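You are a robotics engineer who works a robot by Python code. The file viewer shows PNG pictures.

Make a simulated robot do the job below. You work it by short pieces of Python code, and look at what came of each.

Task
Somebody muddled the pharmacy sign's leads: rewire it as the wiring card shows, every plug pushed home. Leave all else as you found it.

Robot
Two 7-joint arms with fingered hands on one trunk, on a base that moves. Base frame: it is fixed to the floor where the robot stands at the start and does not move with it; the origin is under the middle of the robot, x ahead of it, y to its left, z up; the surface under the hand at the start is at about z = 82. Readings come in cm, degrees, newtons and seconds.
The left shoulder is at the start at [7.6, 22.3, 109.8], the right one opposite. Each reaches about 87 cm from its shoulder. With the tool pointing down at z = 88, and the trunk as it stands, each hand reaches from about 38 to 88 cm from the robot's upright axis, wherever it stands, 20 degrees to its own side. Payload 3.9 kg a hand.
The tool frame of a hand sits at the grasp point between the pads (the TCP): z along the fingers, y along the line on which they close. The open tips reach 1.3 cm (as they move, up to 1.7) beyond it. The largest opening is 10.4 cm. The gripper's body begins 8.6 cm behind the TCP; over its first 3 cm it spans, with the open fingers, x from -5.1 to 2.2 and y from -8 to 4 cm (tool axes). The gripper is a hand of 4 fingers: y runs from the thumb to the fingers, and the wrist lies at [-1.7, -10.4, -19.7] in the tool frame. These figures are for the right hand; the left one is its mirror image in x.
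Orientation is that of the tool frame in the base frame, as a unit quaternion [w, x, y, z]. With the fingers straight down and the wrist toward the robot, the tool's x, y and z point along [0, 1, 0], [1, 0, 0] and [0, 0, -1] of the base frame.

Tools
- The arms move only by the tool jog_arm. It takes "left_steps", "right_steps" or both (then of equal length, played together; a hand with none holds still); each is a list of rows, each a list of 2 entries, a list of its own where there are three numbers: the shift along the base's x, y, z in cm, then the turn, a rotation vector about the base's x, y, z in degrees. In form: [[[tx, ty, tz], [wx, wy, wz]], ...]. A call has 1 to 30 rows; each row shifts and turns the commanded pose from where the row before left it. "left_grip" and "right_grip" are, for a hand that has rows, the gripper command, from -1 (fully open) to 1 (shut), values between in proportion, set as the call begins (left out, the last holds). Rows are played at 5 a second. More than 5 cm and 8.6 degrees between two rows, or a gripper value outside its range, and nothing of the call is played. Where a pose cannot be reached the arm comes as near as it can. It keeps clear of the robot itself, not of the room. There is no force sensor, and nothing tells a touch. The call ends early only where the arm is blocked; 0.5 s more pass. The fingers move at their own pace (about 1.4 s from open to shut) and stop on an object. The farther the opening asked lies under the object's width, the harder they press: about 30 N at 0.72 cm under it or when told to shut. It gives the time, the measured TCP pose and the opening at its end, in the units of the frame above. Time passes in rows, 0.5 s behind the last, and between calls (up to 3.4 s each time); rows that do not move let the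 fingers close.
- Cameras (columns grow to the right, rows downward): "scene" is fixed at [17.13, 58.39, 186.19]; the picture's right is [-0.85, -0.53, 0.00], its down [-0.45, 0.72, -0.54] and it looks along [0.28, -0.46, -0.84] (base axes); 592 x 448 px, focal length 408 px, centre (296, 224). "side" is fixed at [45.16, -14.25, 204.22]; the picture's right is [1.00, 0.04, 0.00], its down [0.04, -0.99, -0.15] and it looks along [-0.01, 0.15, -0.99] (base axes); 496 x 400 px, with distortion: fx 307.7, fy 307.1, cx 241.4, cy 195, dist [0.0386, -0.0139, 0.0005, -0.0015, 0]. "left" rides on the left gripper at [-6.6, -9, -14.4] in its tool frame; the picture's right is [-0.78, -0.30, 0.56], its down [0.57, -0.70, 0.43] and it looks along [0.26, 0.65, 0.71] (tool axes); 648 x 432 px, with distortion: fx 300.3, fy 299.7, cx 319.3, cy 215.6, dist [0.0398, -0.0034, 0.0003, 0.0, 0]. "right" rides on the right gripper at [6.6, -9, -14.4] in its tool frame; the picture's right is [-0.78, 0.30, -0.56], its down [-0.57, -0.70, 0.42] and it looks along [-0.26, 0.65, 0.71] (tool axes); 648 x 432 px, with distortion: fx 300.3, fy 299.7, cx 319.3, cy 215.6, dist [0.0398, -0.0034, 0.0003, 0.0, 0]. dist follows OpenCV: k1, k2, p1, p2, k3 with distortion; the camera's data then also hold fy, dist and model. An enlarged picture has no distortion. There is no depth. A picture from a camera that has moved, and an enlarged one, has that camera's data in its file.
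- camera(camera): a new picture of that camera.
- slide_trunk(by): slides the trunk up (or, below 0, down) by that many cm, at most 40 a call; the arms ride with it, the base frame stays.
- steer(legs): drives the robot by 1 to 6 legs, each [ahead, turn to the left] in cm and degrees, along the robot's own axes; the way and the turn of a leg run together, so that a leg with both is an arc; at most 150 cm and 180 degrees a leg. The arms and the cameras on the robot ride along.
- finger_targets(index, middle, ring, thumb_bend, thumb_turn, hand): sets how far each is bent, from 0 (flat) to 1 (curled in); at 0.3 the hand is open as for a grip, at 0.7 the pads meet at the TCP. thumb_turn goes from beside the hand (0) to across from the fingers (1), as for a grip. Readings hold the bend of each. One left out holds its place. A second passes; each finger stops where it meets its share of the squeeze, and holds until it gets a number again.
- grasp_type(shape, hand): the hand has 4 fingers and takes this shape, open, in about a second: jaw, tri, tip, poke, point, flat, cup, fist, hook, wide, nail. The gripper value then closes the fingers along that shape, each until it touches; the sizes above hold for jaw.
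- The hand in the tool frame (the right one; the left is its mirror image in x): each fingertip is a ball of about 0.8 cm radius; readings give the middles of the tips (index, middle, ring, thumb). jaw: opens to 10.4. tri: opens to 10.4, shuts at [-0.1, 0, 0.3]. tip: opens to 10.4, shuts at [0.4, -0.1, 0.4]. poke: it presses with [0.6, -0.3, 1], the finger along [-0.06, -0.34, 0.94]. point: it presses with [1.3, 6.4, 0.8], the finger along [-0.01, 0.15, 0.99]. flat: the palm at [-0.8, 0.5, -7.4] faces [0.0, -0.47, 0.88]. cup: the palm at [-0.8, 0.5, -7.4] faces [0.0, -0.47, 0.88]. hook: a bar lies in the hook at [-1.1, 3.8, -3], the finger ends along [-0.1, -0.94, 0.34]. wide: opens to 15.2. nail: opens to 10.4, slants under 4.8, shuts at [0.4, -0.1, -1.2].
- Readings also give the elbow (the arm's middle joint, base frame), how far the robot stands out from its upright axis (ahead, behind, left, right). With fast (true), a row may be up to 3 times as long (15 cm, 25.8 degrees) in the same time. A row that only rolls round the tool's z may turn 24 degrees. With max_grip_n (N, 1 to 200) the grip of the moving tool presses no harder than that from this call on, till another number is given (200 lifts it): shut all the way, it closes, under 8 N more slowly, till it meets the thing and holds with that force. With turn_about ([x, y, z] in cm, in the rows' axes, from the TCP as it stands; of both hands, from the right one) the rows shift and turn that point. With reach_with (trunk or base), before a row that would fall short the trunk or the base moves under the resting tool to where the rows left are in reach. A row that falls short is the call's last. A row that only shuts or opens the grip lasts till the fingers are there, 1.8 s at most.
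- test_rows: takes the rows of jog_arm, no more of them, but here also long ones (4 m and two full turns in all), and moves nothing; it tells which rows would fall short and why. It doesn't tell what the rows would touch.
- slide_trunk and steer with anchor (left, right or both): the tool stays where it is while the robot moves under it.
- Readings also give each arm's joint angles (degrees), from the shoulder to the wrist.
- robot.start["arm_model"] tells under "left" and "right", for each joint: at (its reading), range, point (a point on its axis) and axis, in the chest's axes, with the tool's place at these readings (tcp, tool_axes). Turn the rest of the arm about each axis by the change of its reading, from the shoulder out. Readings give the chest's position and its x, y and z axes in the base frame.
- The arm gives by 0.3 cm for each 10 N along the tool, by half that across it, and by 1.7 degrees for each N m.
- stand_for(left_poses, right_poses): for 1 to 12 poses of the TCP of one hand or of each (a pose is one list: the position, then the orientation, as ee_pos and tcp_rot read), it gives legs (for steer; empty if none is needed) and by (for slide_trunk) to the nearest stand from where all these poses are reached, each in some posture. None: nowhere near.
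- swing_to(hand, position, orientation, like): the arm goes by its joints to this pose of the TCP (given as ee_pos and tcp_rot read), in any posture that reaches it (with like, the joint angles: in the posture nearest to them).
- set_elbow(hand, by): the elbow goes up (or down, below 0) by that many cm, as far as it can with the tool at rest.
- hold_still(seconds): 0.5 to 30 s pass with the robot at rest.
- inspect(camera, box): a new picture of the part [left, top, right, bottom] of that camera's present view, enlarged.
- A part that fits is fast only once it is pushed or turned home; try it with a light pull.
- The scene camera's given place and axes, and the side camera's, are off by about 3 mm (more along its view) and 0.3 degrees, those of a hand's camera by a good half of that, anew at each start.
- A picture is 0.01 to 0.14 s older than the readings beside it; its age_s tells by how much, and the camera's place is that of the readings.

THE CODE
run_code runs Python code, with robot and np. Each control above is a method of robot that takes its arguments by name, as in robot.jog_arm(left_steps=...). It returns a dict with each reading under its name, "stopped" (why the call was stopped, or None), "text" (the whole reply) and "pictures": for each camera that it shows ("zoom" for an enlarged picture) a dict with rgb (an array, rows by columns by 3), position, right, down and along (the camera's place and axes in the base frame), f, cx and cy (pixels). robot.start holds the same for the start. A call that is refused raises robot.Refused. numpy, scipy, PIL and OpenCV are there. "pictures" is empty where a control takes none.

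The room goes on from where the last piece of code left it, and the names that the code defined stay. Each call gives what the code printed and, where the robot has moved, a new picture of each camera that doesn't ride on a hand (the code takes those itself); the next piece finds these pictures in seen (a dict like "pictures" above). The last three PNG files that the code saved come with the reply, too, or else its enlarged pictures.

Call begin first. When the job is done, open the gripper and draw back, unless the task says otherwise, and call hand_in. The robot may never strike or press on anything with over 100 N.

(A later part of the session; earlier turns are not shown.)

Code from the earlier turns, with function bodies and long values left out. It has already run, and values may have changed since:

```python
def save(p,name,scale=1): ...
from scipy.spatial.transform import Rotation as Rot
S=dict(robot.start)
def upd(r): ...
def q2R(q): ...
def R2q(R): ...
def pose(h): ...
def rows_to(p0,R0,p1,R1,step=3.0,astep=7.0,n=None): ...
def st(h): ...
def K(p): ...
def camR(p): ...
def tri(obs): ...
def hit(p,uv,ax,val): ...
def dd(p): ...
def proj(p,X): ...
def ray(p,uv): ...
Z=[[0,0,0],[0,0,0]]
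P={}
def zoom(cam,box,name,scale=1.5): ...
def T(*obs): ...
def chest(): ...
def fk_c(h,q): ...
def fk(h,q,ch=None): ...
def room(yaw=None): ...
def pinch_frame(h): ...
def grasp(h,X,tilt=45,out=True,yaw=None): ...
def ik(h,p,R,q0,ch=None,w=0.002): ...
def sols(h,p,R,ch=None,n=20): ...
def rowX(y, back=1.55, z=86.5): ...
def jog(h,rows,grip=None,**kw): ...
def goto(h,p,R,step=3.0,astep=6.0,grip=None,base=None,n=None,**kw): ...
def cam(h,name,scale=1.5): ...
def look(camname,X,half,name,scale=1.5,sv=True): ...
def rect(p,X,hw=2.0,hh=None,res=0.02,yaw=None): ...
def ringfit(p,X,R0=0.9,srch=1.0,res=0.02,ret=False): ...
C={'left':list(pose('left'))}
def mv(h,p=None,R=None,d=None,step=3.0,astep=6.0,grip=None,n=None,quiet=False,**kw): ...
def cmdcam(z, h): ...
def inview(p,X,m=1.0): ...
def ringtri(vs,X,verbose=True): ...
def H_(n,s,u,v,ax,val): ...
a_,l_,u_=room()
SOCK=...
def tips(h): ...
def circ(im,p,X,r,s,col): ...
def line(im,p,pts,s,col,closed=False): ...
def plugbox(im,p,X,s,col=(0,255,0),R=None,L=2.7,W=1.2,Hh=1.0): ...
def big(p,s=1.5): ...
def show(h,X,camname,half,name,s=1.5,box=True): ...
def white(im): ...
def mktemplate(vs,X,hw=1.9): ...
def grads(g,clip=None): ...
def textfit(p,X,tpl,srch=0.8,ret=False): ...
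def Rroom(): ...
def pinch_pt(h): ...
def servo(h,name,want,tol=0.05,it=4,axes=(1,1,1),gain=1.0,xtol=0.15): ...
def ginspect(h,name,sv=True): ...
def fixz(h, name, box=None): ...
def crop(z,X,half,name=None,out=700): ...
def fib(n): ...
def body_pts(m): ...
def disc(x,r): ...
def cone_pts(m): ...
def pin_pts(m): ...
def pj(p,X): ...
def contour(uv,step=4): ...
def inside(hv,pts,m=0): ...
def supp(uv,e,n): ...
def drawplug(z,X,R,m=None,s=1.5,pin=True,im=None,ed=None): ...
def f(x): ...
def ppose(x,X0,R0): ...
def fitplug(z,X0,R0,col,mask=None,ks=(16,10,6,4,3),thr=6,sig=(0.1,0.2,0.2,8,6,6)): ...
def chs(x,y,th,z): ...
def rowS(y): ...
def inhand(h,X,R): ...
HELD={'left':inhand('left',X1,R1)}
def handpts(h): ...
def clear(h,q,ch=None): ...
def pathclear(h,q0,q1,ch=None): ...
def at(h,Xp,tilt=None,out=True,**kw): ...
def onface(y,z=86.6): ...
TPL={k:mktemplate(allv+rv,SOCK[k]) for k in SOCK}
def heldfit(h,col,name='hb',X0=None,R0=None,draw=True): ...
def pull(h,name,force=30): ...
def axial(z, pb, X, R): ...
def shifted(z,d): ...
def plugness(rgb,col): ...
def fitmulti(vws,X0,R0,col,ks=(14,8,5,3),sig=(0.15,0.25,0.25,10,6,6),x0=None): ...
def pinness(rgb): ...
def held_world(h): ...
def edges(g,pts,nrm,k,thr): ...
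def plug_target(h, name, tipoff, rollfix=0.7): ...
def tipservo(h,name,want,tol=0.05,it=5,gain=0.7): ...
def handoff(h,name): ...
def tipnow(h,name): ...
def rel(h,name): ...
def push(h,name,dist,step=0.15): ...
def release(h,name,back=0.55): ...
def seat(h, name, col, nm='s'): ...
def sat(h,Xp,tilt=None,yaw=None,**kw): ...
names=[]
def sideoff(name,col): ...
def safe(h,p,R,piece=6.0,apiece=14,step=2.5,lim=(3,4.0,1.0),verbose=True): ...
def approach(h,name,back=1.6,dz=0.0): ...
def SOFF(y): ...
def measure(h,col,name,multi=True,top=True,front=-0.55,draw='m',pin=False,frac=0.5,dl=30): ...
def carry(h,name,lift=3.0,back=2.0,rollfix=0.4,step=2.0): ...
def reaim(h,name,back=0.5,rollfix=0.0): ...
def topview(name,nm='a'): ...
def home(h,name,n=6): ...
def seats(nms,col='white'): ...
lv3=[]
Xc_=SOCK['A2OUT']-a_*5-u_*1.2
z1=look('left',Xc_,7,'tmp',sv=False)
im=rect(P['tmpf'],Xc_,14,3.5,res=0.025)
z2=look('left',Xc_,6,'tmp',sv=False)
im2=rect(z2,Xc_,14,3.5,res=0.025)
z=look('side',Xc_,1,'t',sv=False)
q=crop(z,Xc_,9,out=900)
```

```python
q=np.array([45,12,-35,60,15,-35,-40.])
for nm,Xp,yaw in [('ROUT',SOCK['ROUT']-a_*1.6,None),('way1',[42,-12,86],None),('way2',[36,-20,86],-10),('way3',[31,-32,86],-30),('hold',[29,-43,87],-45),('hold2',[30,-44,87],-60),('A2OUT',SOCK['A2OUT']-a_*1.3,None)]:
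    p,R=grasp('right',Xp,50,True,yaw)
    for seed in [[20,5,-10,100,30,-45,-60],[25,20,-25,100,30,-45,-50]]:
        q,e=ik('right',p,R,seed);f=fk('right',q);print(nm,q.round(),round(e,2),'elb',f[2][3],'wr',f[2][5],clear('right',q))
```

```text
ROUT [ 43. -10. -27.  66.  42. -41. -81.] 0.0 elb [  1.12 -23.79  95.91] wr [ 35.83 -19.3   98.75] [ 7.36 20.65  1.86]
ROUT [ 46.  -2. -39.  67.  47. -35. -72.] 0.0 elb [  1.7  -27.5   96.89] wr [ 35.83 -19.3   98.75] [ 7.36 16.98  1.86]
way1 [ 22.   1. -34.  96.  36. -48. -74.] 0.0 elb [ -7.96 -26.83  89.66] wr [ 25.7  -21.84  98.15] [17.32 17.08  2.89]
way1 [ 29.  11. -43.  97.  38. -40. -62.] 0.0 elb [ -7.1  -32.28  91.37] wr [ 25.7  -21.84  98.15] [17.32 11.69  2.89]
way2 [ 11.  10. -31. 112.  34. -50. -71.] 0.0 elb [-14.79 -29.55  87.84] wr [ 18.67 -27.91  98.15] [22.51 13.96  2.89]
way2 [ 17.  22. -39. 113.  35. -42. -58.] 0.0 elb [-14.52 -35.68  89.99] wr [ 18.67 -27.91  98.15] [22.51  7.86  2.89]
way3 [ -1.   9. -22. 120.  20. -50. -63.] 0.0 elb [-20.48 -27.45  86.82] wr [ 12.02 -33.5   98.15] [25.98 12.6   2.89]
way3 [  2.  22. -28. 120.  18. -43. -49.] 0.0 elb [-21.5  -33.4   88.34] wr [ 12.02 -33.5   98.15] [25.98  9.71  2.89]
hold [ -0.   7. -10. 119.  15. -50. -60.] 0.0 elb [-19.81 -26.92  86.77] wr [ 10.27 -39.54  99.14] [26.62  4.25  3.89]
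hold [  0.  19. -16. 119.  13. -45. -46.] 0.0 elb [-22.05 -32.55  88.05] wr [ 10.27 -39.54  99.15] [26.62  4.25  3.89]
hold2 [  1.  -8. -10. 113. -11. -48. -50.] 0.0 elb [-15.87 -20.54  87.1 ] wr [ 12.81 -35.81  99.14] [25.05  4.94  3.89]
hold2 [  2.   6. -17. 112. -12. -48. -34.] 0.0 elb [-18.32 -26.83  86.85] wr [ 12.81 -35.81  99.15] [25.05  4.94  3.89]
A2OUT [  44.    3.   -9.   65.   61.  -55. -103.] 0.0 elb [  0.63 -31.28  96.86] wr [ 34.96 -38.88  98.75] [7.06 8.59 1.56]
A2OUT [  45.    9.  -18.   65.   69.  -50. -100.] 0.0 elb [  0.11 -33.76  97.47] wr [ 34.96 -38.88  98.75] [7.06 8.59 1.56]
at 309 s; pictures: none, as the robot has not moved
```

```python
sat('left',[47,9,100])
r=upd(robot.steer(legs=[[0,15-S['robot x, y, heading'][2]]]));print(S['robot x, y, heading'])
C['right']=list(pose('right'));C['left']=list(pose('left'));st('right');st('left')
# pose that, after turning back to -25, is the outward pinch at (42,-12,98)
bx,by,th=S['robot x, y, heading'];Rz=Rot.from_euler('z',th+25,degrees=True).as_matrix();o=np.array([bx,by,0])
p,R=grasp('right',[43,-12,98],50);pt=o+Rz@(p-o);Rt=Rz@R
q,e=ik('right',pt,Rt,[30,5,-34,96,36,-48,-70]);print(pt,q.round(),e,clear('right',q),pathclear('right',np.array(S['right_joint angles']),q))
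print(robot.test_rows(right_steps=rows_to(*C['right'],pt,Rt,4,8))['text'])
```

```text
safe left [ 47.06   9.08 100.34] elb [6.15, 44.1, 108.96] j [-23.  75.  13. 132.  48. -28. -23.] clear [13.46 58.13  8.64]
[-18.12, 0.0, 15.4]
right [30.8, 6.51, 142.71] [0.566, 0.085, 0.368, 0.733] w 2.53 j [35.1, 13.3, -15.7, 124.0, 19.6, 19.3, -27.9] elb [15.12, -17.82, 94.14] t 315.4
left [25.52, 49.27, 100.35] [-0.072, 0.812, 0.403, 0.415] w 2.31 j [-22.5, 75.0, 12.9, 132.4, 47.7, -27.7, -23.3] elb [-28.38, 49.6, 108.86] t 315.4
[36.22 30.47 98.51] [ 35.   3. -32. 103.  36. -59. -61.] 0.00021288809435227951 [22.19 29.73  9.61] [18.55 27.14  8.42]
every row is in reach
right fingertips at the last pose, as now bent (base frame): [[35.0, 32.1, 98.1], [34.3, 28.0, 102.2], [35.2, 27.7, 104.1], [37.2, 28.8, 97.9]]
at 315 s; pictures: scene, side
```

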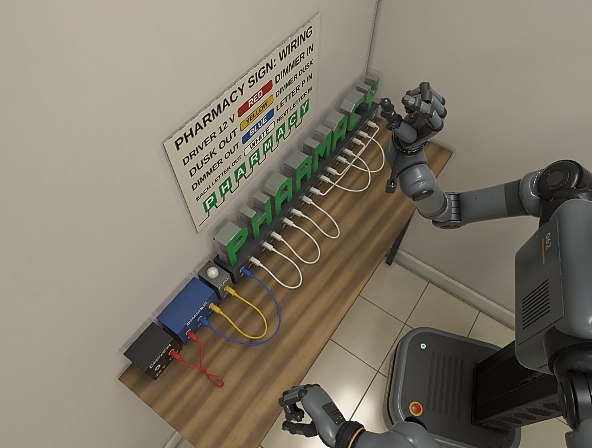

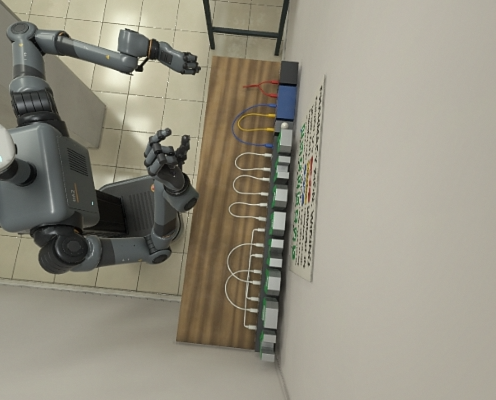

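```python
p0,R0=C['right'];w=Rot.from_matrix(Rt@R0.T).as_rotvec()
for i in range(1,9):
    r=mv('right',p0+(pt-p0)*i/8,Rot.from_rotvec(w*i/8).as_matrix()@R0,step=2.5,quiet=True)
    cl=clear('right',S['right_joint angles']);print(S['right_elbow'],np.round(S['right_joint angles']),cl)
    assert not r.get('stopped') and cl.min()>4
for th in[0,-15,-25]: print(th,clear('right',S['right_joint angles'],chs(bx,by,th,S['chest position'][2])),clear('left',S['left_joint angles'],chs(bx,by,th,S['chest position'][2])))
```

```text
[13.93, -22.02, 93.13] [ 30.  20. -20. 126.  18.  15. -25.] [25.33 23.1   8.39]
[13.53, -25.86, 93.46] [ 27.  27. -24. 127.  17.  10. -23.] [25.01 19.56  8.82]
[14.25, -28.54, 95.29] [ 28.  34. -28. 127.  17.   5. -20.] [24.66 16.66  9.56]
[15.05, -29.99, 96.63] [ 30.  39. -34. 126.  18.  -1. -18.] [24.29 15.33 10.4 ]
[17.33, -30.02, 99.36] [ 36.  43. -41. 124.  19.  -9. -16.] [24.01 15.22 11.65]
[19.17, -28.91, 101.61] [ 43.  43. -49. 120.  25. -17. -18.] [23.52 16.86 12.96]
[21.5, -25.91, 103.77] [ 52.  41. -57. 114.  31. -24. -18.] [22.95 19.68 15.15]
[23.4, -21.75, 106.74] [ 62.  36. -66. 105.  40. -29. -20.] [22.17 23.86 15.2 ]
0 [17.04 13.04 11.83] [23.98 80.29 16.82]
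-15 [16.35  4.74 11.06] [16.3  67.53 11.24]
-25 [16.48  0.64 11.62] [13.56 58.19  8.72]
at 324 s; pictures: scene, side
```

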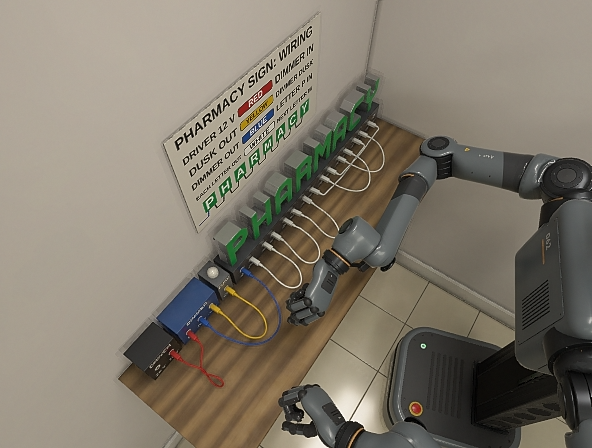

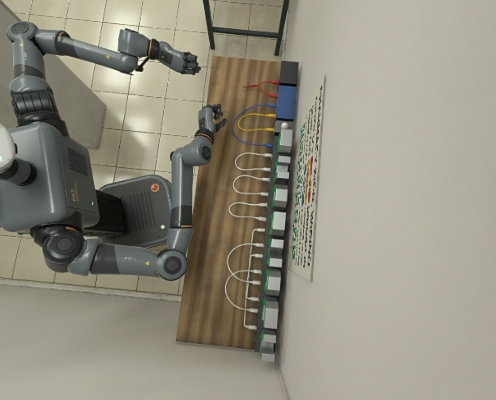

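```python
r=upd(robot.set_elbow(hand='right',by=-8));st('right')
r=upd(robot.set_elbow(hand='right',by=-5.5));st('right')
cl=clear('right',S['right_joint angles'],chs(bx,by,-25,S['chest position'][2]));print(cl);assert cl[1]>11
for th in [0,-13,-25]:
    r=upd(robot.steer(legs=[[0,th-S['robot x, y, heading'][2]]]));print(S['robot x, y, heading'],clear('right',S['right_joint angles']),clear('left',S['left_joint angles']),S['right_elbow'])
    assert not r.get('stopped') and clear('right',S['right_joint angles'])[1]>8
C['right']=list(pose('right'));C['left']=list(pose('left'));st('right');st('left')
```

```text
right [36.16, 30.54, 98.58] [0.375, -0.172, 0.89, 0.194] w 2.53 j [47.4, 23.9, -48.6, 104.7, 42.2, -43.2, -39.7] elb [19.51, -19.47, 99.37] t 325.1
right [36.13, 30.58, 98.56] [0.375, -0.172, 0.89, 0.194] w 2.53 j [37.5, 8.5, -35.5, 103.5, 38.1, -55.6, -55.4] elb [14.33, -14.44, 94.19] t 326.1
[16.45 12.17 11.6 ]
[-18.12, 0.16, -0.1] [16.94 22.32 11.72] [23.86 80.46 16.8 ] [9.64, -22.71, 94.02]
[-18.31, 0.05, -13.0] [16.08 16.41 10.87] [16.99 69.51 11.88] [3.78, -28.25, 94.2]
[-17.51, 0.13, -24.9] [16.38 12.13 11.52] [13.47 58.21  8.65] [-2.84, -32.3, 93.99]
right [43.02, -12.18, 98.72] [0.42, 0.148, 0.894, 0.051] w 2.53 j [37.5, 8.7, -35.7, 103.6, 38.0, -55.4, -55.1] elb [-2.84, -32.3, 93.99] t 330.4
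left [47.04, 9.02, 100.28] [0.076, 0.902, 0.095, 0.414] w 2.31 j [-22.7, 75.0, 13.0, 132.5, 47.7, -27.7, -23.3] elb [6.25, 44.23, 108.93] t 330.4
at 330 s; pictures: scene, side
```

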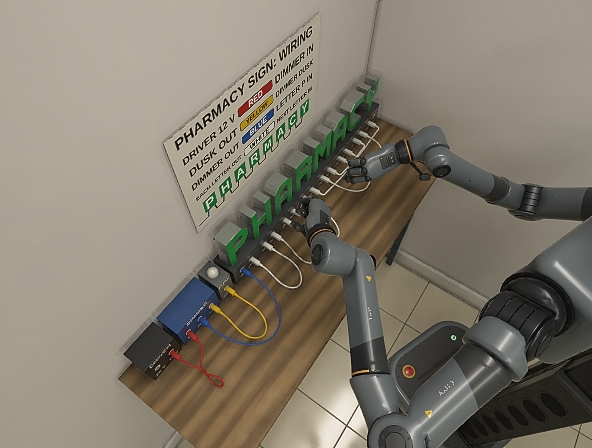

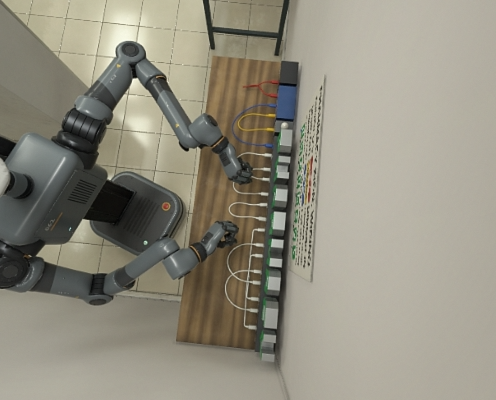

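```python
def elbclear(): return (np.array(S['right_elbow'])-np.array([8,-51.9,0]))@l_-7
def safe(h,p,R,piece=6.0,apiece=14,step=2.5,lim=(3,3.5,1.0),verbose=True):
    p0,R0=C[h];w=Rot.from_matrix(R@R0.T).as_rotvec();d=np.array(p)-p0
    if h=='right': piece=min(piece,1.5);apiece=min(apiece,4);step=min(step,0.75)
    n=max(1,int(np.ceil(np.linalg.norm(d)/piece)),int(np.ceil(np.degrees(np.linalg.norm(w))/apiece)))
    for i in range(1,n+1):
        if h=='right' and elbclear()<10:
            upd(robot.set_elbow(hand=h,by=-2));print('  elbow down',S[h+'_elbow'])
            assert elbclear()>7
        pi=p0+d*i/n;Ri=Rot.from_rotvec(w*i/n).as_matrix()@R0
        q,e=ik(h,pi,Ri,S[h+'_joint angles'],w=0.01);cl=clear(h,q)
        if e>0.5 or (cl<np.array(lim)).any() or (h=='right' and q[3]>128 and q[3]>S[h+'_joint angles'][3]):
            print('  HALT before piece',i,'of',n,'e',round(e,2),'clear',cl,q.round());raise RuntimeError('unsafe')
        r=mv(h,pi,Ri,step=step,quiet=True)
        if r.get('stopped') or np.linalg.norm(pose(h)[0]-pi)>0.9: print(r['text'][-300:]);raise RuntimeError('stopped')
    if verbose: print(' safe',h,pose(h)[0],'elb',S[h+'_elbow'],'j',np.round(S[h+'_joint angles']),'clear',clear(h,S[h+'_joint angles']))
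upd(robot.jog_arm(right_steps=[Z],right_grip=0.3));upd(robot.jog_arm(right_steps=[Z],right_grip=0.58));upd(robot.jog_arm(right_steps=[Z,Z]));print(S['right_width'],S['right_fingertips'])
approach('right','ROUT')
show('right',SOCK['ROUT'],'right',4,'a');show('right',SOCK['ROUT'],'side',5,'b');st('right')
```

```text
2.1 [[0.79, 1.86, 0.42], [-1.18, -0.42, -4.62], [-3.0, -0.75, -5.44], [-0.05, -1.92, 0.31]]
 safe right [51.77 -9.5  89.37] elb [2.85, -32.12, 99.5] j [ 53.   9. -53.  73.  50. -28. -55.] clear [ 7.85 12.47  2.35]
  hover [-1.97  0.06  2.24] 1.68
  servo ROUT rel [-1.62 -0.16  0.02] score 2.33
  servo ROUT rel [-1.65  0.01  0.1 ] score 2.29
right [52.1, -9.43, 87.16] [0.419, 0.15, 0.894, 0.051] w 2.1 j [53.4, 7.5, -54.2, 68.8, 51.6, -25.5, -57.2] elb [2.66, -31.55, 99.4] t 341.9
at 342 s; pictures: scene, side, a.png, b.png
```

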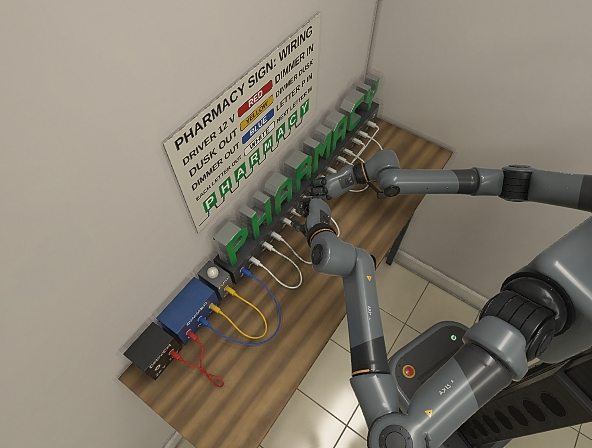

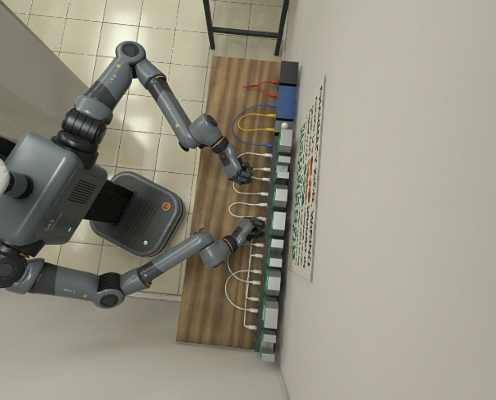

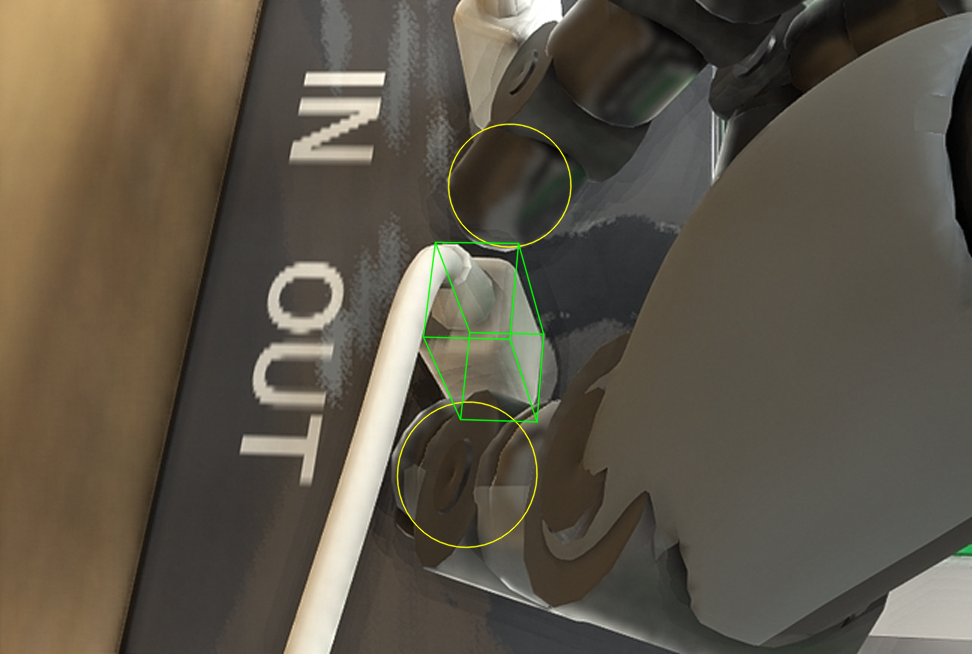

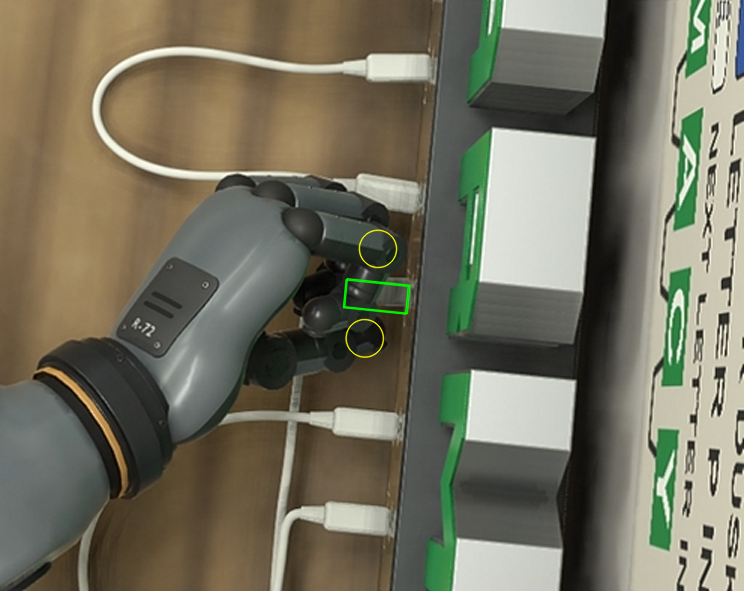

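```python
pull('right','ROUT')
measure('right','white','ROUT')
upd(robot.set_elbow(hand='right',by=-3))
sat('right',[46,-10.8,87]);sat('right',[42,-13,87.3])
z=look('side',[42,-27,85],20,'b',1.8)
```

```text
closed 0.55 [0.78, 0.66, 0.42] [-0.47, -1.04, 0.05] (array([-1.7 , -0.1 ,  0.08]), 2.27)
 mv right at [49.68 -9.37 87.18] err [-0.04 -0.1  -0.13] ang [ 0.17 -0.04 -0.37] elb [0.75, -32.59, 97.77] j [ 48.  10. -54.  77.  45. -28. -53.] w 0.4
  out (array([-4.07, -0.04,  0.17]), 2.6) 0.4
  measure right text 2.54 [0.  0.  0.1] shift [ 0.04 -0.2   0.03 -7.53  0.55  8.3 ] n [80, 49] scores [120, 120, 113, 93, 75, 73] 
     roll/pitch/yaw [-16.05   1.09   8.24] tip-socket [-1.6   0.11  0.15] tip-pinch [ 2.47  0.15 -0.02]
 safe right [ 45.91 -10.9   87.51] elb [-2.83, -33.5, 94.35] j [ 39.  12. -48.  88.  40. -35. -56.] clear [13.59 10.9   3.8 ]
  elbow down [-5.49, -31.61, 92.11]
 safe right [ 41.93 -13.21  87.69] elb [-6.64, -33.59, 92.39] j [ 30.  14. -43.  99.  39. -41. -60.] clear [17.33 10.11  4.29]
at 354 s; pictures: scene, side, m.png, b.png
```

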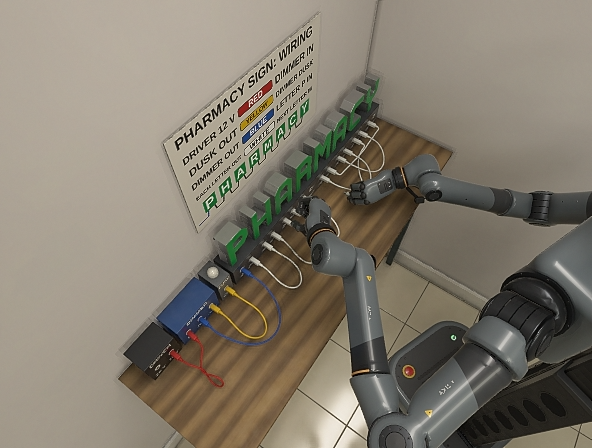

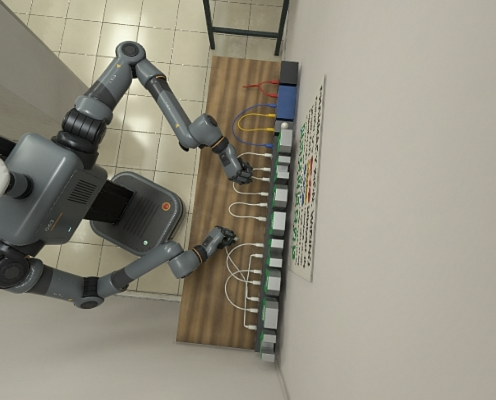

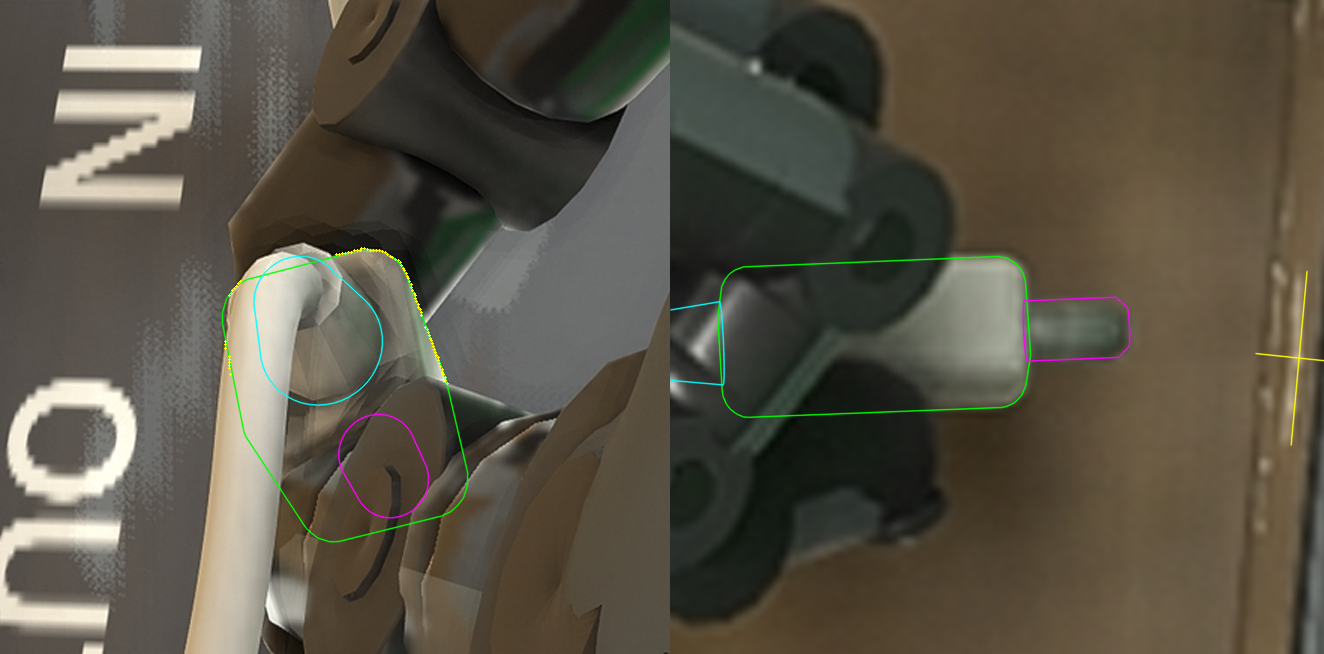

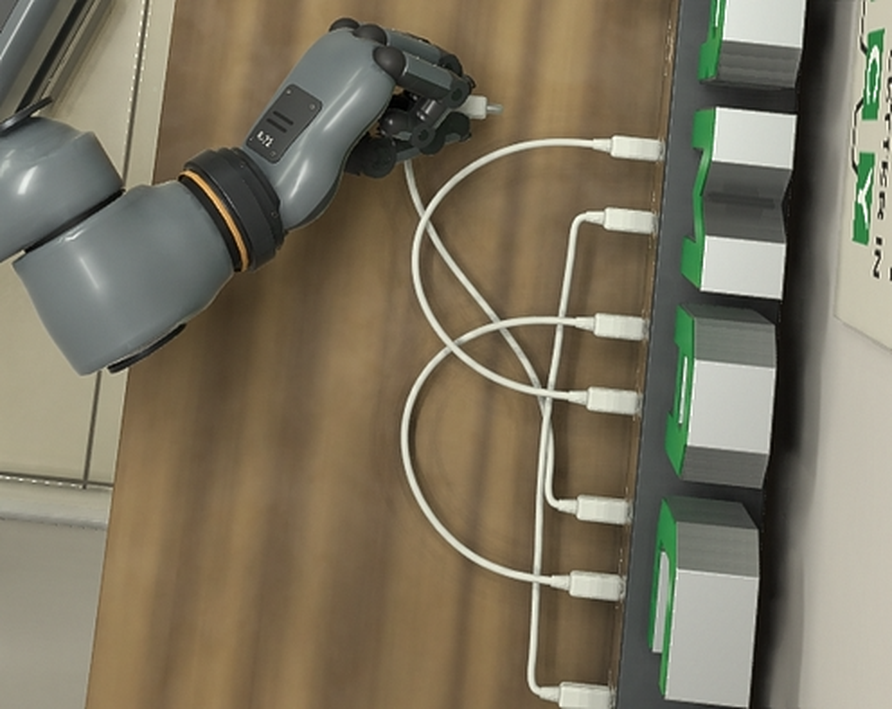

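```python
sat('right',[37.5,-16.5,86.5],yaw=-8);sat('right',[33,-24,86.3],yaw=-20)
z=look('side',[40,-29,85],20,'a',1.5)
sat('right',[30.5,-32,86.3],yaw=-34)
z=look('side',[40,-29,85],20,'b',1.5)
```

```text
elbow down [-8.83, -30.49, 89.8]
 safe right [ 37.57 -16.68  86.86] elb [-12.41, -31.86, 88.99] j [ 17.  13. -38. 109.  33. -46. -62.] clear [21.38 11.76  3.49]
 safe right [ 32.97 -24.22  86.59] elb [-18.73, -31.71, 87.76] j [  6.  16. -33. 119.  22. -46. -56.] clear [24.97 11.67  3.04]
 safe right [ 30.45 -32.17  86.55] elb [-21.63, -29.5, 86.97] j [ -1.  14. -26. 121.  12. -46. -52.] clear [26.48 13.63  3.06]
at 368 s; pictures: scene, side, a.png, b.png
```

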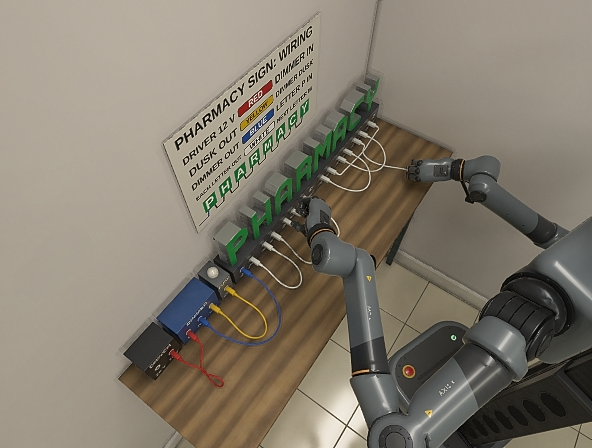

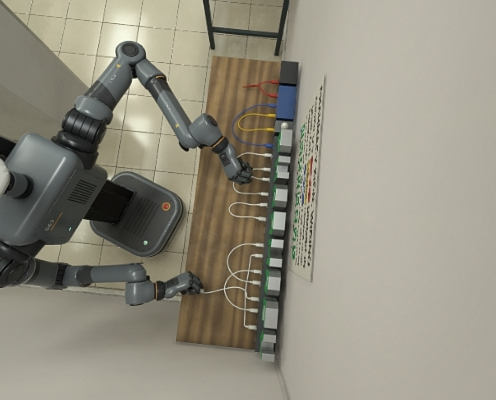

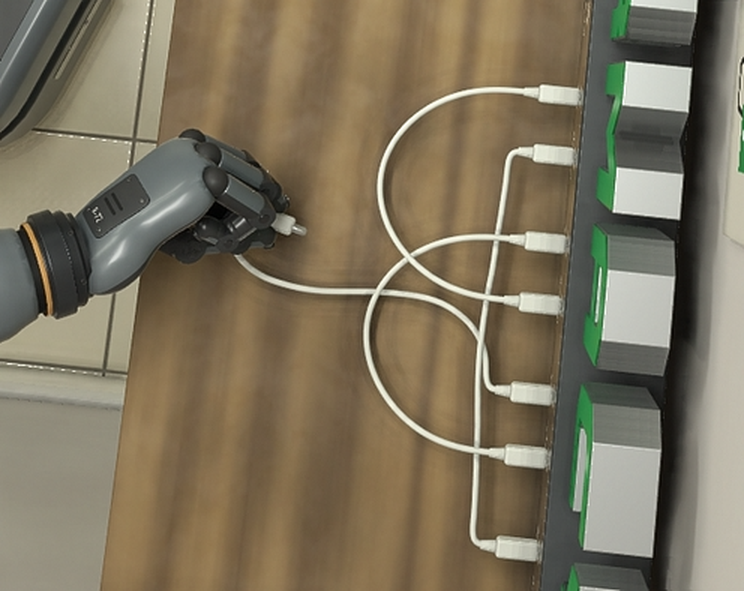

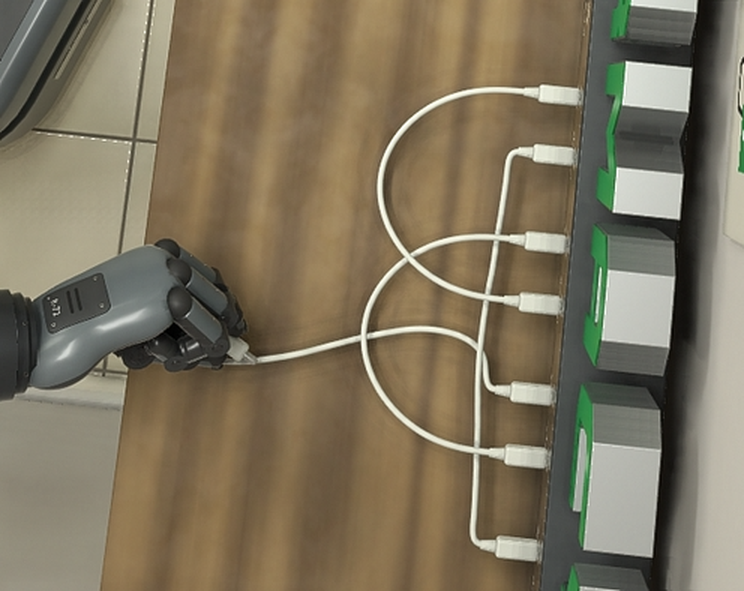

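```python
sat('right',[29,-40.5,86.3],yaw=-47)
upd(robot.jog_arm(left_steps=[Z],left_grip=0.3));upd(robot.jog_arm(left_steps=[Z],left_grip=0.58));upd(robot.jog_arm(left_steps=[Z,Z]));print(S['left_width'])
sat('left',[48,-10,96]);sat('left',[49,-28,93])
approach('left','A2OUT')
show('left',SOCK['A2OUT'],'left',4,'a');z=look('side',[40,-29,85],20,'b',1.5);st('right')
```

```text
safe right [ 28.89 -40.79  86.53] elb [-22.0, -28.93, 86.93] j [ -2.  13. -18. 119.   5. -46. -46.] clear [26.86  6.57  3.1 ]
2.22
 safe left [ 48.06 -10.23  96.55] elb [16.59, 30.61, 97.9] j [ 20.  50. -29. 120.  15. -47. -10.] clear [11.41 38.96  6.54]
 safe left [ 48.92 -28.15  93.58] elb [20.3, 14.39, 96.4] j [ 40.  23. -43.  90.   0. -48.  -5.] clear [ 9.42 21.14  3.92]
 safe left [ 50.71 -29.17  89.61] elb [19.76, 12.86, 95.72] j [ 40.  20. -44.  80.  -3. -40.  -3.] clear [ 7.67 20.13  2.17]
  hover [-1.86 -0.02  2.49] 0.38
  servo A2OUT rel [-1.6  -0.04  0.03] score 0.82
right [28.92, -40.72, 86.57] [0.411, 0.468, 0.775, -0.108] w 0.2 j [-1.9, 12.7, -18.4, 119.1, 5.0, -45.5, -45.5] elb [-22.0, -28.93, 86.93] t 385.0
at 385 s; pictures: scene, side, a.png, b.png
```

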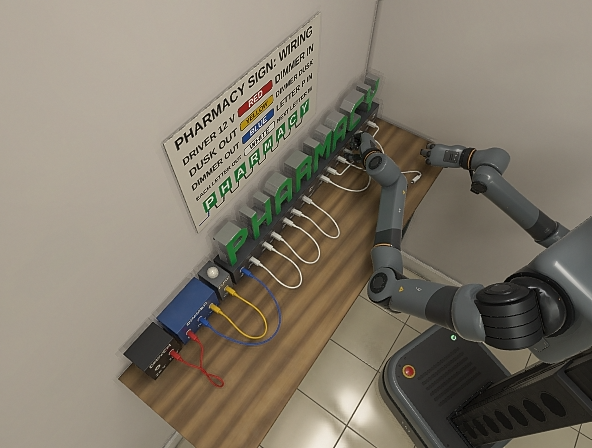

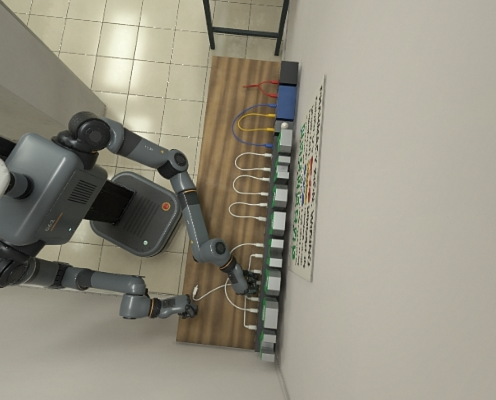

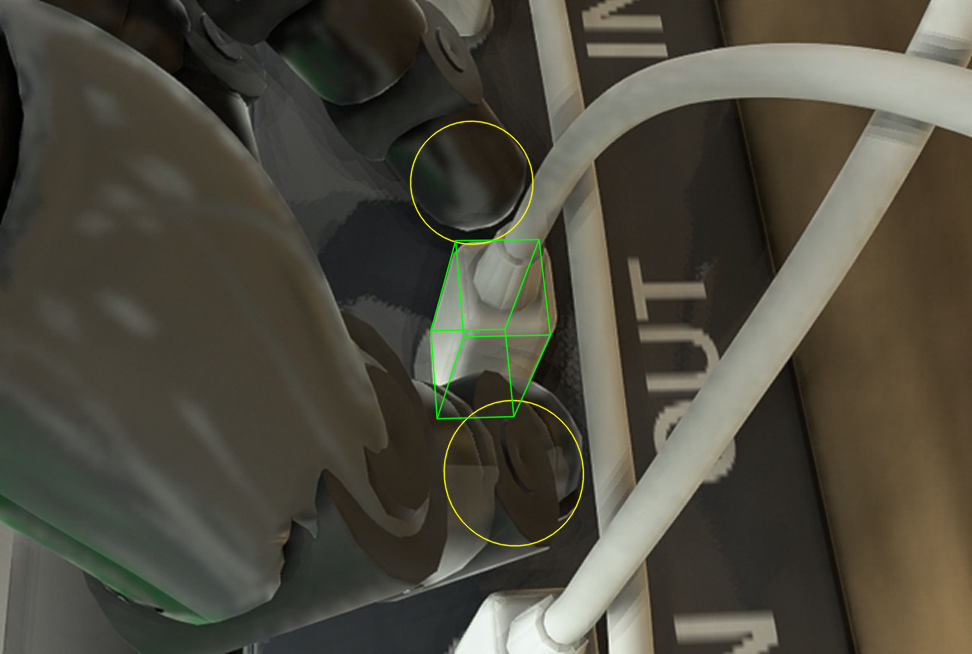

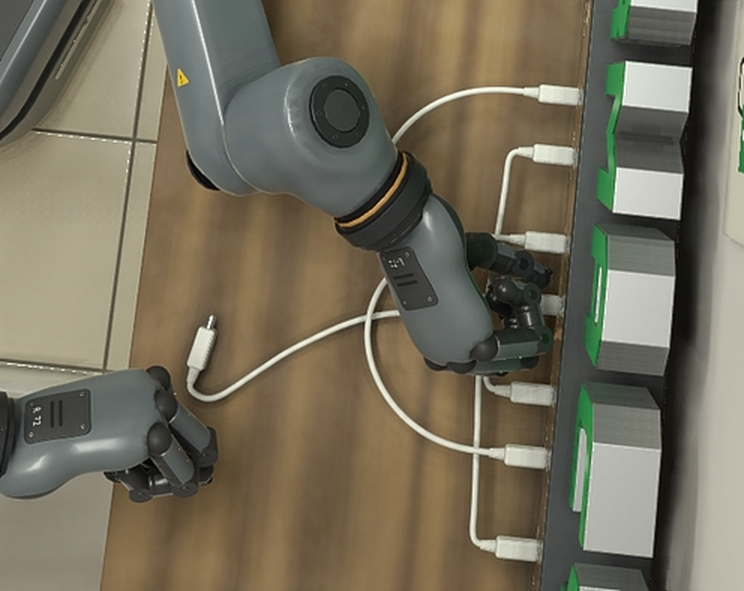

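```python
HELD['right']=None
ROLL={'left':-7,'right':11}
def grasp(h,X,tilt=45,out=True,yaw=None,roll=None):
    a,l,u=room(yaw); t=np.radians(tilt)
    e3=-u*np.cos(t)+a*np.sin(t); e2=(-l if h=='left' else l)*(1 if out else -1)
    Rw=np.array([np.cross(e2,e3),e2,e3]).T; o,Rp=pinch_frame(h)
    R=Rot.from_rotvec(a*np.radians(ROLL[h] if roll is None else roll)).as_matrix()@Rw@Rp.T
    return np.array(X,float)-R@o,R
TILT=47
# right hand up and back, out of the left hand's way
mv('right',d=[0,0,3],step=0.75,quiet=True);mv('right',d=[0,1,3],step=0.75);print(elbclear())
z=look('side',[30,-32,83],1,'c',1.5)
p0,R0=C['left'];pc=p0+R0@pinch_frame('left')[0];p,R=grasp('left',pc,TILT);mv('left',p,R,astep=3)
servo('left','A2OUT',[-1.55,0,-0.05],tol=0.1,gain=0.7)
show('left',SOCK['A2OUT'],'left',4,'a')
```

```text
mv right at [ 28.89 -39.75  92.68] err [-0.11 -0.23 -0.13] ang [-0.01 -0.22 -0.09] elb [-19.58, -29.85, 87.03] j [  3.  13. -18. 126.   5. -56. -43.] w 0.19
13.375518422494
 mv left at [ 50.92 -29.07  87.01] err [-0.06 -0.15 -0.06] ang [ 0.04 -0.04  0.22] elb [17.9, 13.31, 94.16] j [ 36.  18. -41.  78.  -5. -32.   0.] w 2.21
  servo A2OUT rel [-1.69 -0.03 -0.04] score 0.66
at 389 s; pictures: scene, side, c.png, a.png
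```

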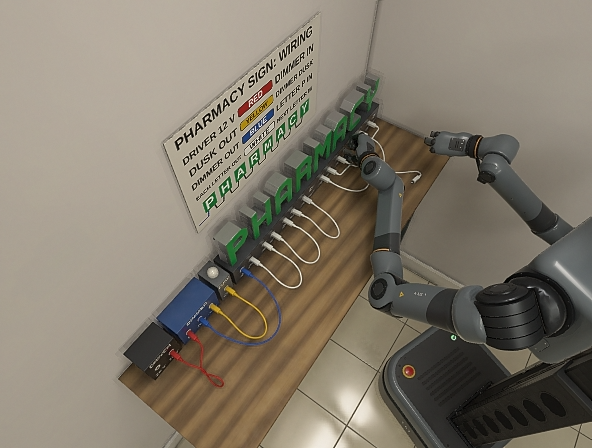

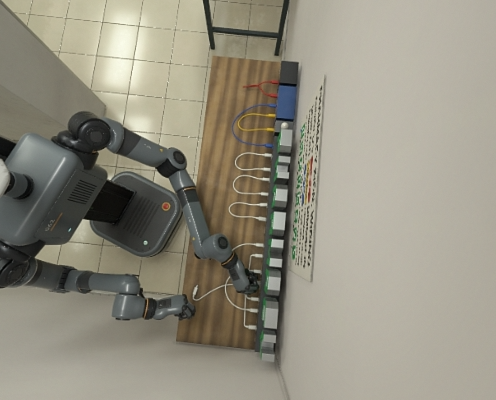

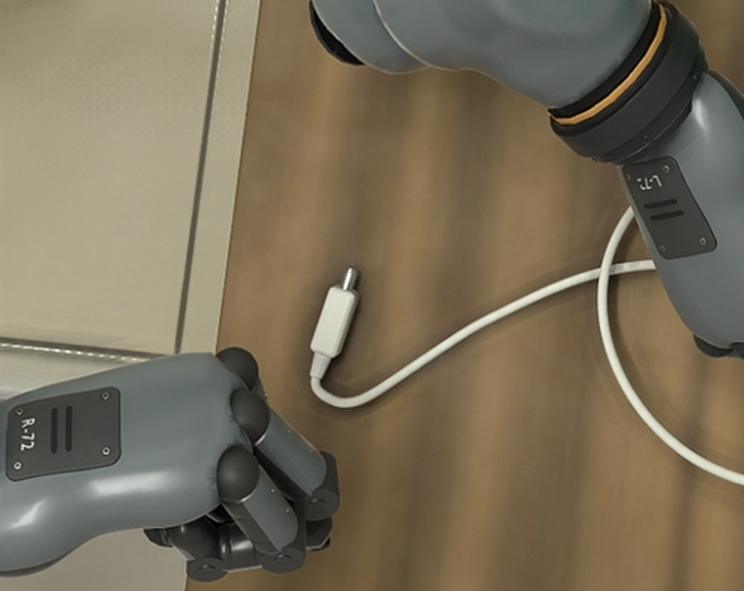

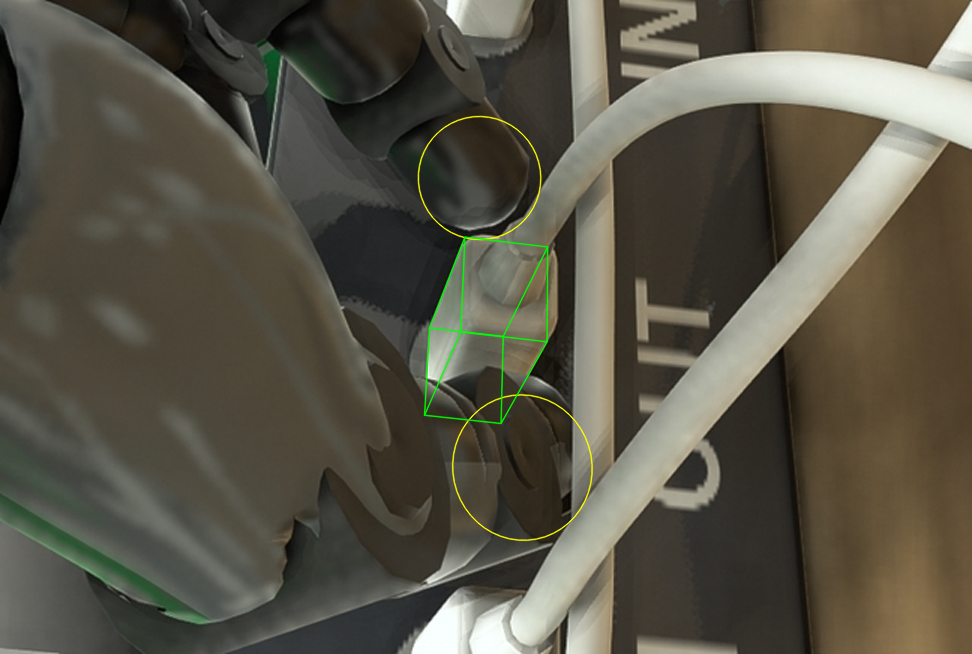

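```python
mv('left',d=a_*0.15,quiet=True)
pull('left','A2OUT')
measure('left','white','A2OUT',draw='m0')
carry('left','ROUT',lift=4,back=3.0,rollfix=0.0)
measure('left','white','ROUT')
z=look('side',[42,-22,85],20,'b',1.5)
```

```text
closed 0.6 [-0.8, 0.89, 0.41] [0.09, -1.32, 0.31] (array([-1.42, -0.1 , -0.17]), 0.52)
 mv left at [ 48.81 -28.84  86.94] err [ 0.17 -0.06 -0.13] ang [-0.11 -0.19  0.04] elb [16.91, 14.13, 93.31] j [ 33.  18. -41.  83.  -7. -34.   1.] w 0.51
  out (array([-3.81,  0.06, -0.22]), 0.78) 0.51
  measure left text 0.78 [ 0.    0.07 -0.05] shift [-0.1  -0.19 -0.03 -4.21 -1.24 -3.37] n [78, 39] scores [103, 102, 99, 98, 96, 94] 
     roll/pitch/yaw [ 1.56 -1.36 -3.33] tip-socket [-1.46 -0.29 -0.19] tip-pinch [ 2.34 -0.34  0.03]
 safe left [50.56 -9.16 87.23] elb [13.67, 29.99, 94.88] j [ 13.  43. -30. 107.   8. -32.  -5.] clear [ 8.38 40.24  2.88]
  measure left text 2.16 [0.   0.06 0.06] shift [-0.05  0.03  0.21  7.53  2.01 -4.19] n [122, 38] scores [154, 153, 153, 148, 146, 102] 
     roll/pitch/yaw [ 8.75  2.31 -3.94] tip-socket [-0.93 -0.15  0.27] tip-pinch [ 2.3  -0.34  0.09]
at 401 s; pictures: scene, side, m0.png, m.png, b.png
```

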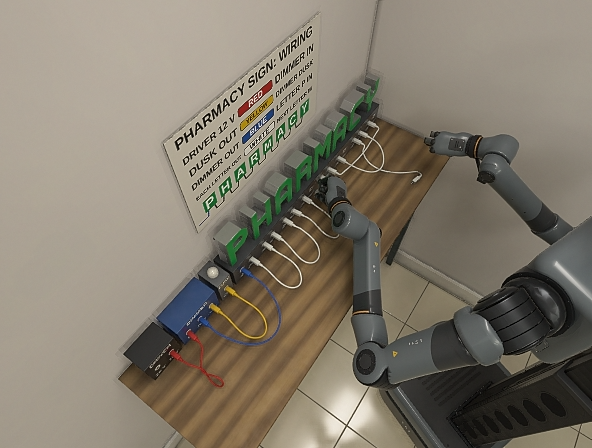

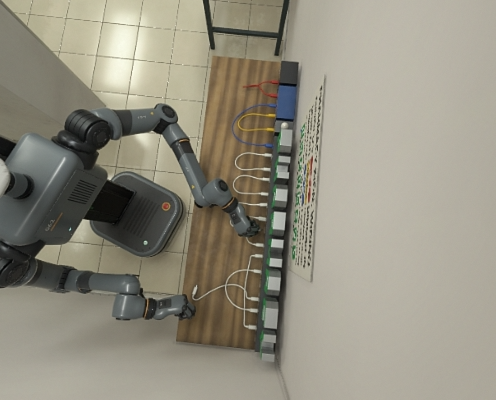

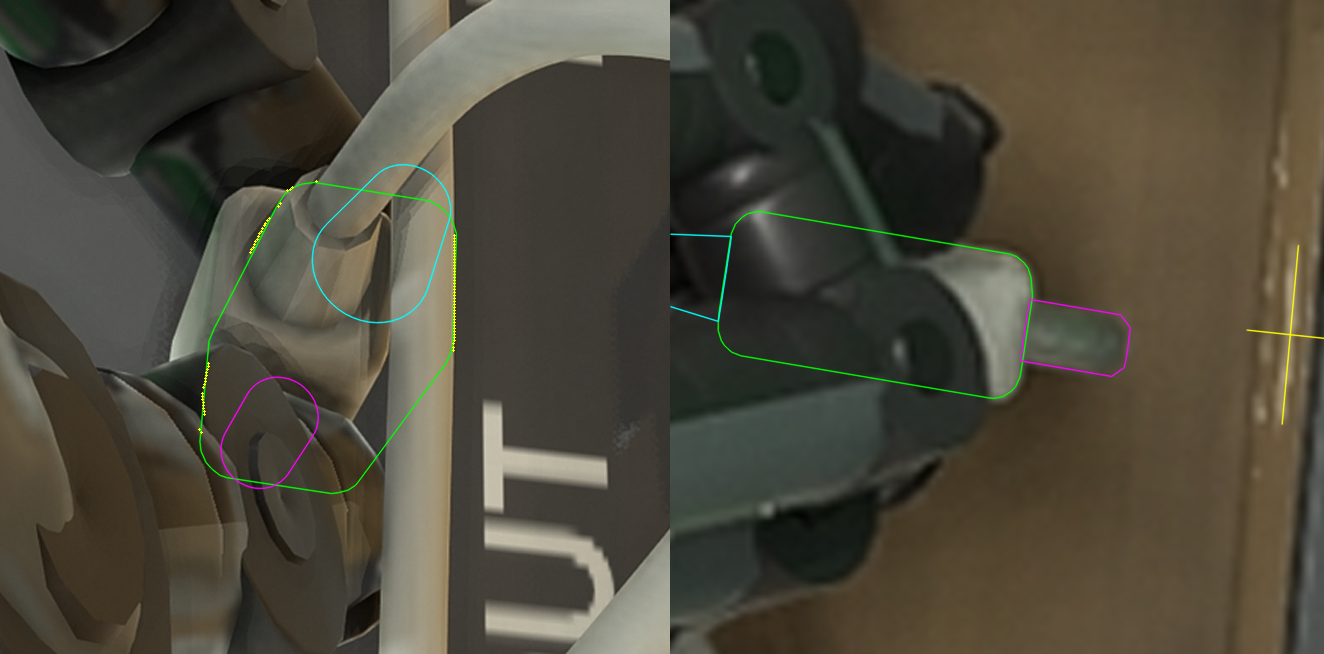

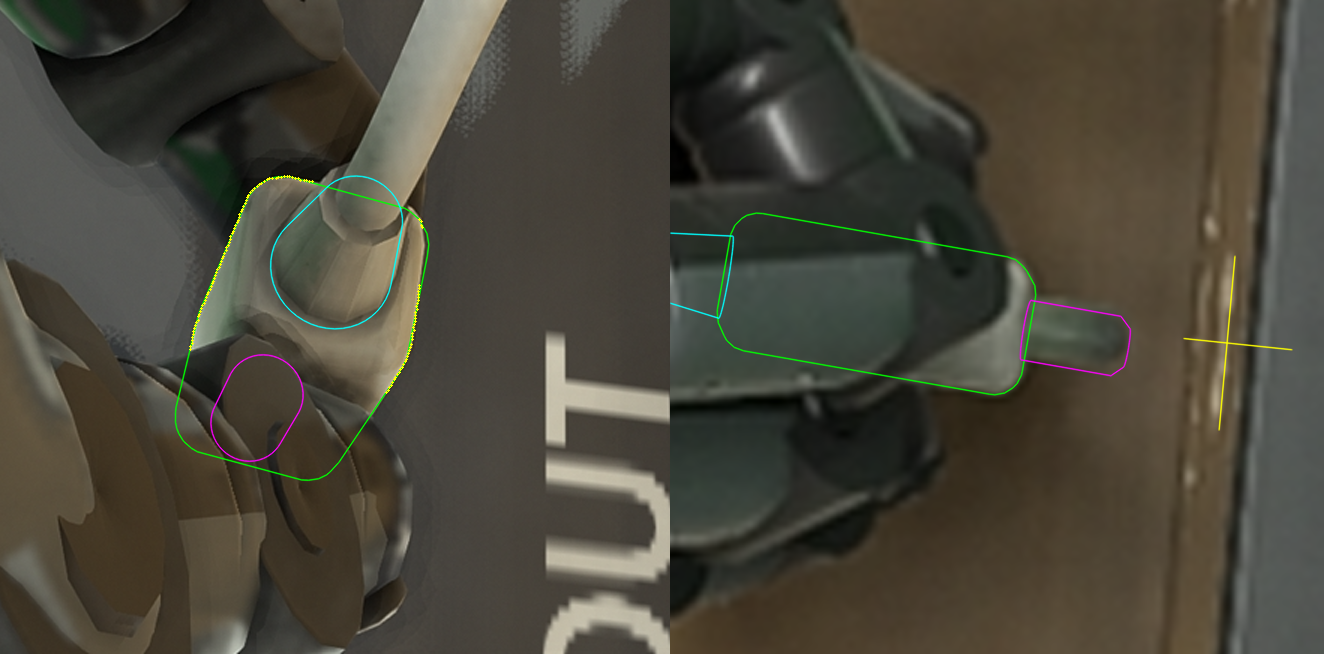

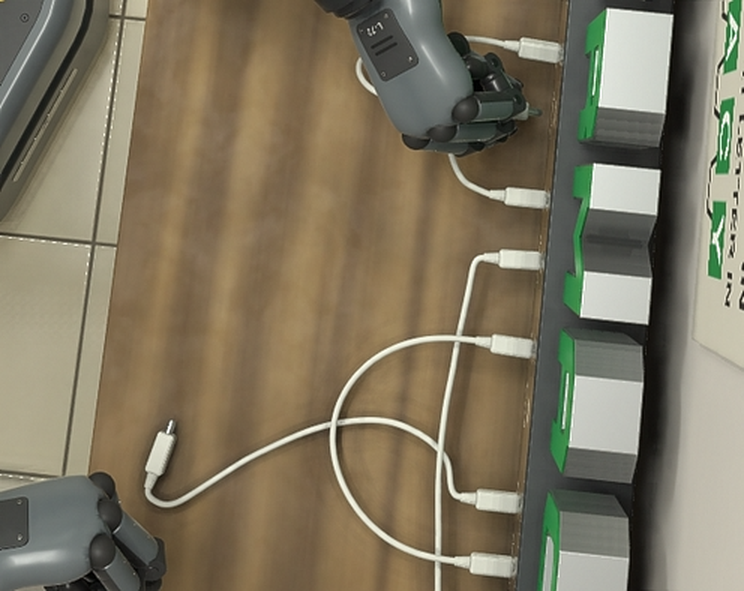

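```python
reaim('left','ROUT')
tip,ang=measure('left','white','ROUT')
```

```text
measure left text 1.87 [ 0.    0.06 -0.01] shift [ 0.02  0.02  0.03 -2.18  0.35  0.09] n [123, 42] scores [164, 164, 157, 157, 155, 154] 
     roll/pitch/yaw [ 6.83  0.36 -0.  ] tip-socket [-0.36 -0.03 -0.12] tip-pinch [ 2.33 -0.16  0.2 ]
at 402 s; pictures: scene, side, m.png
```

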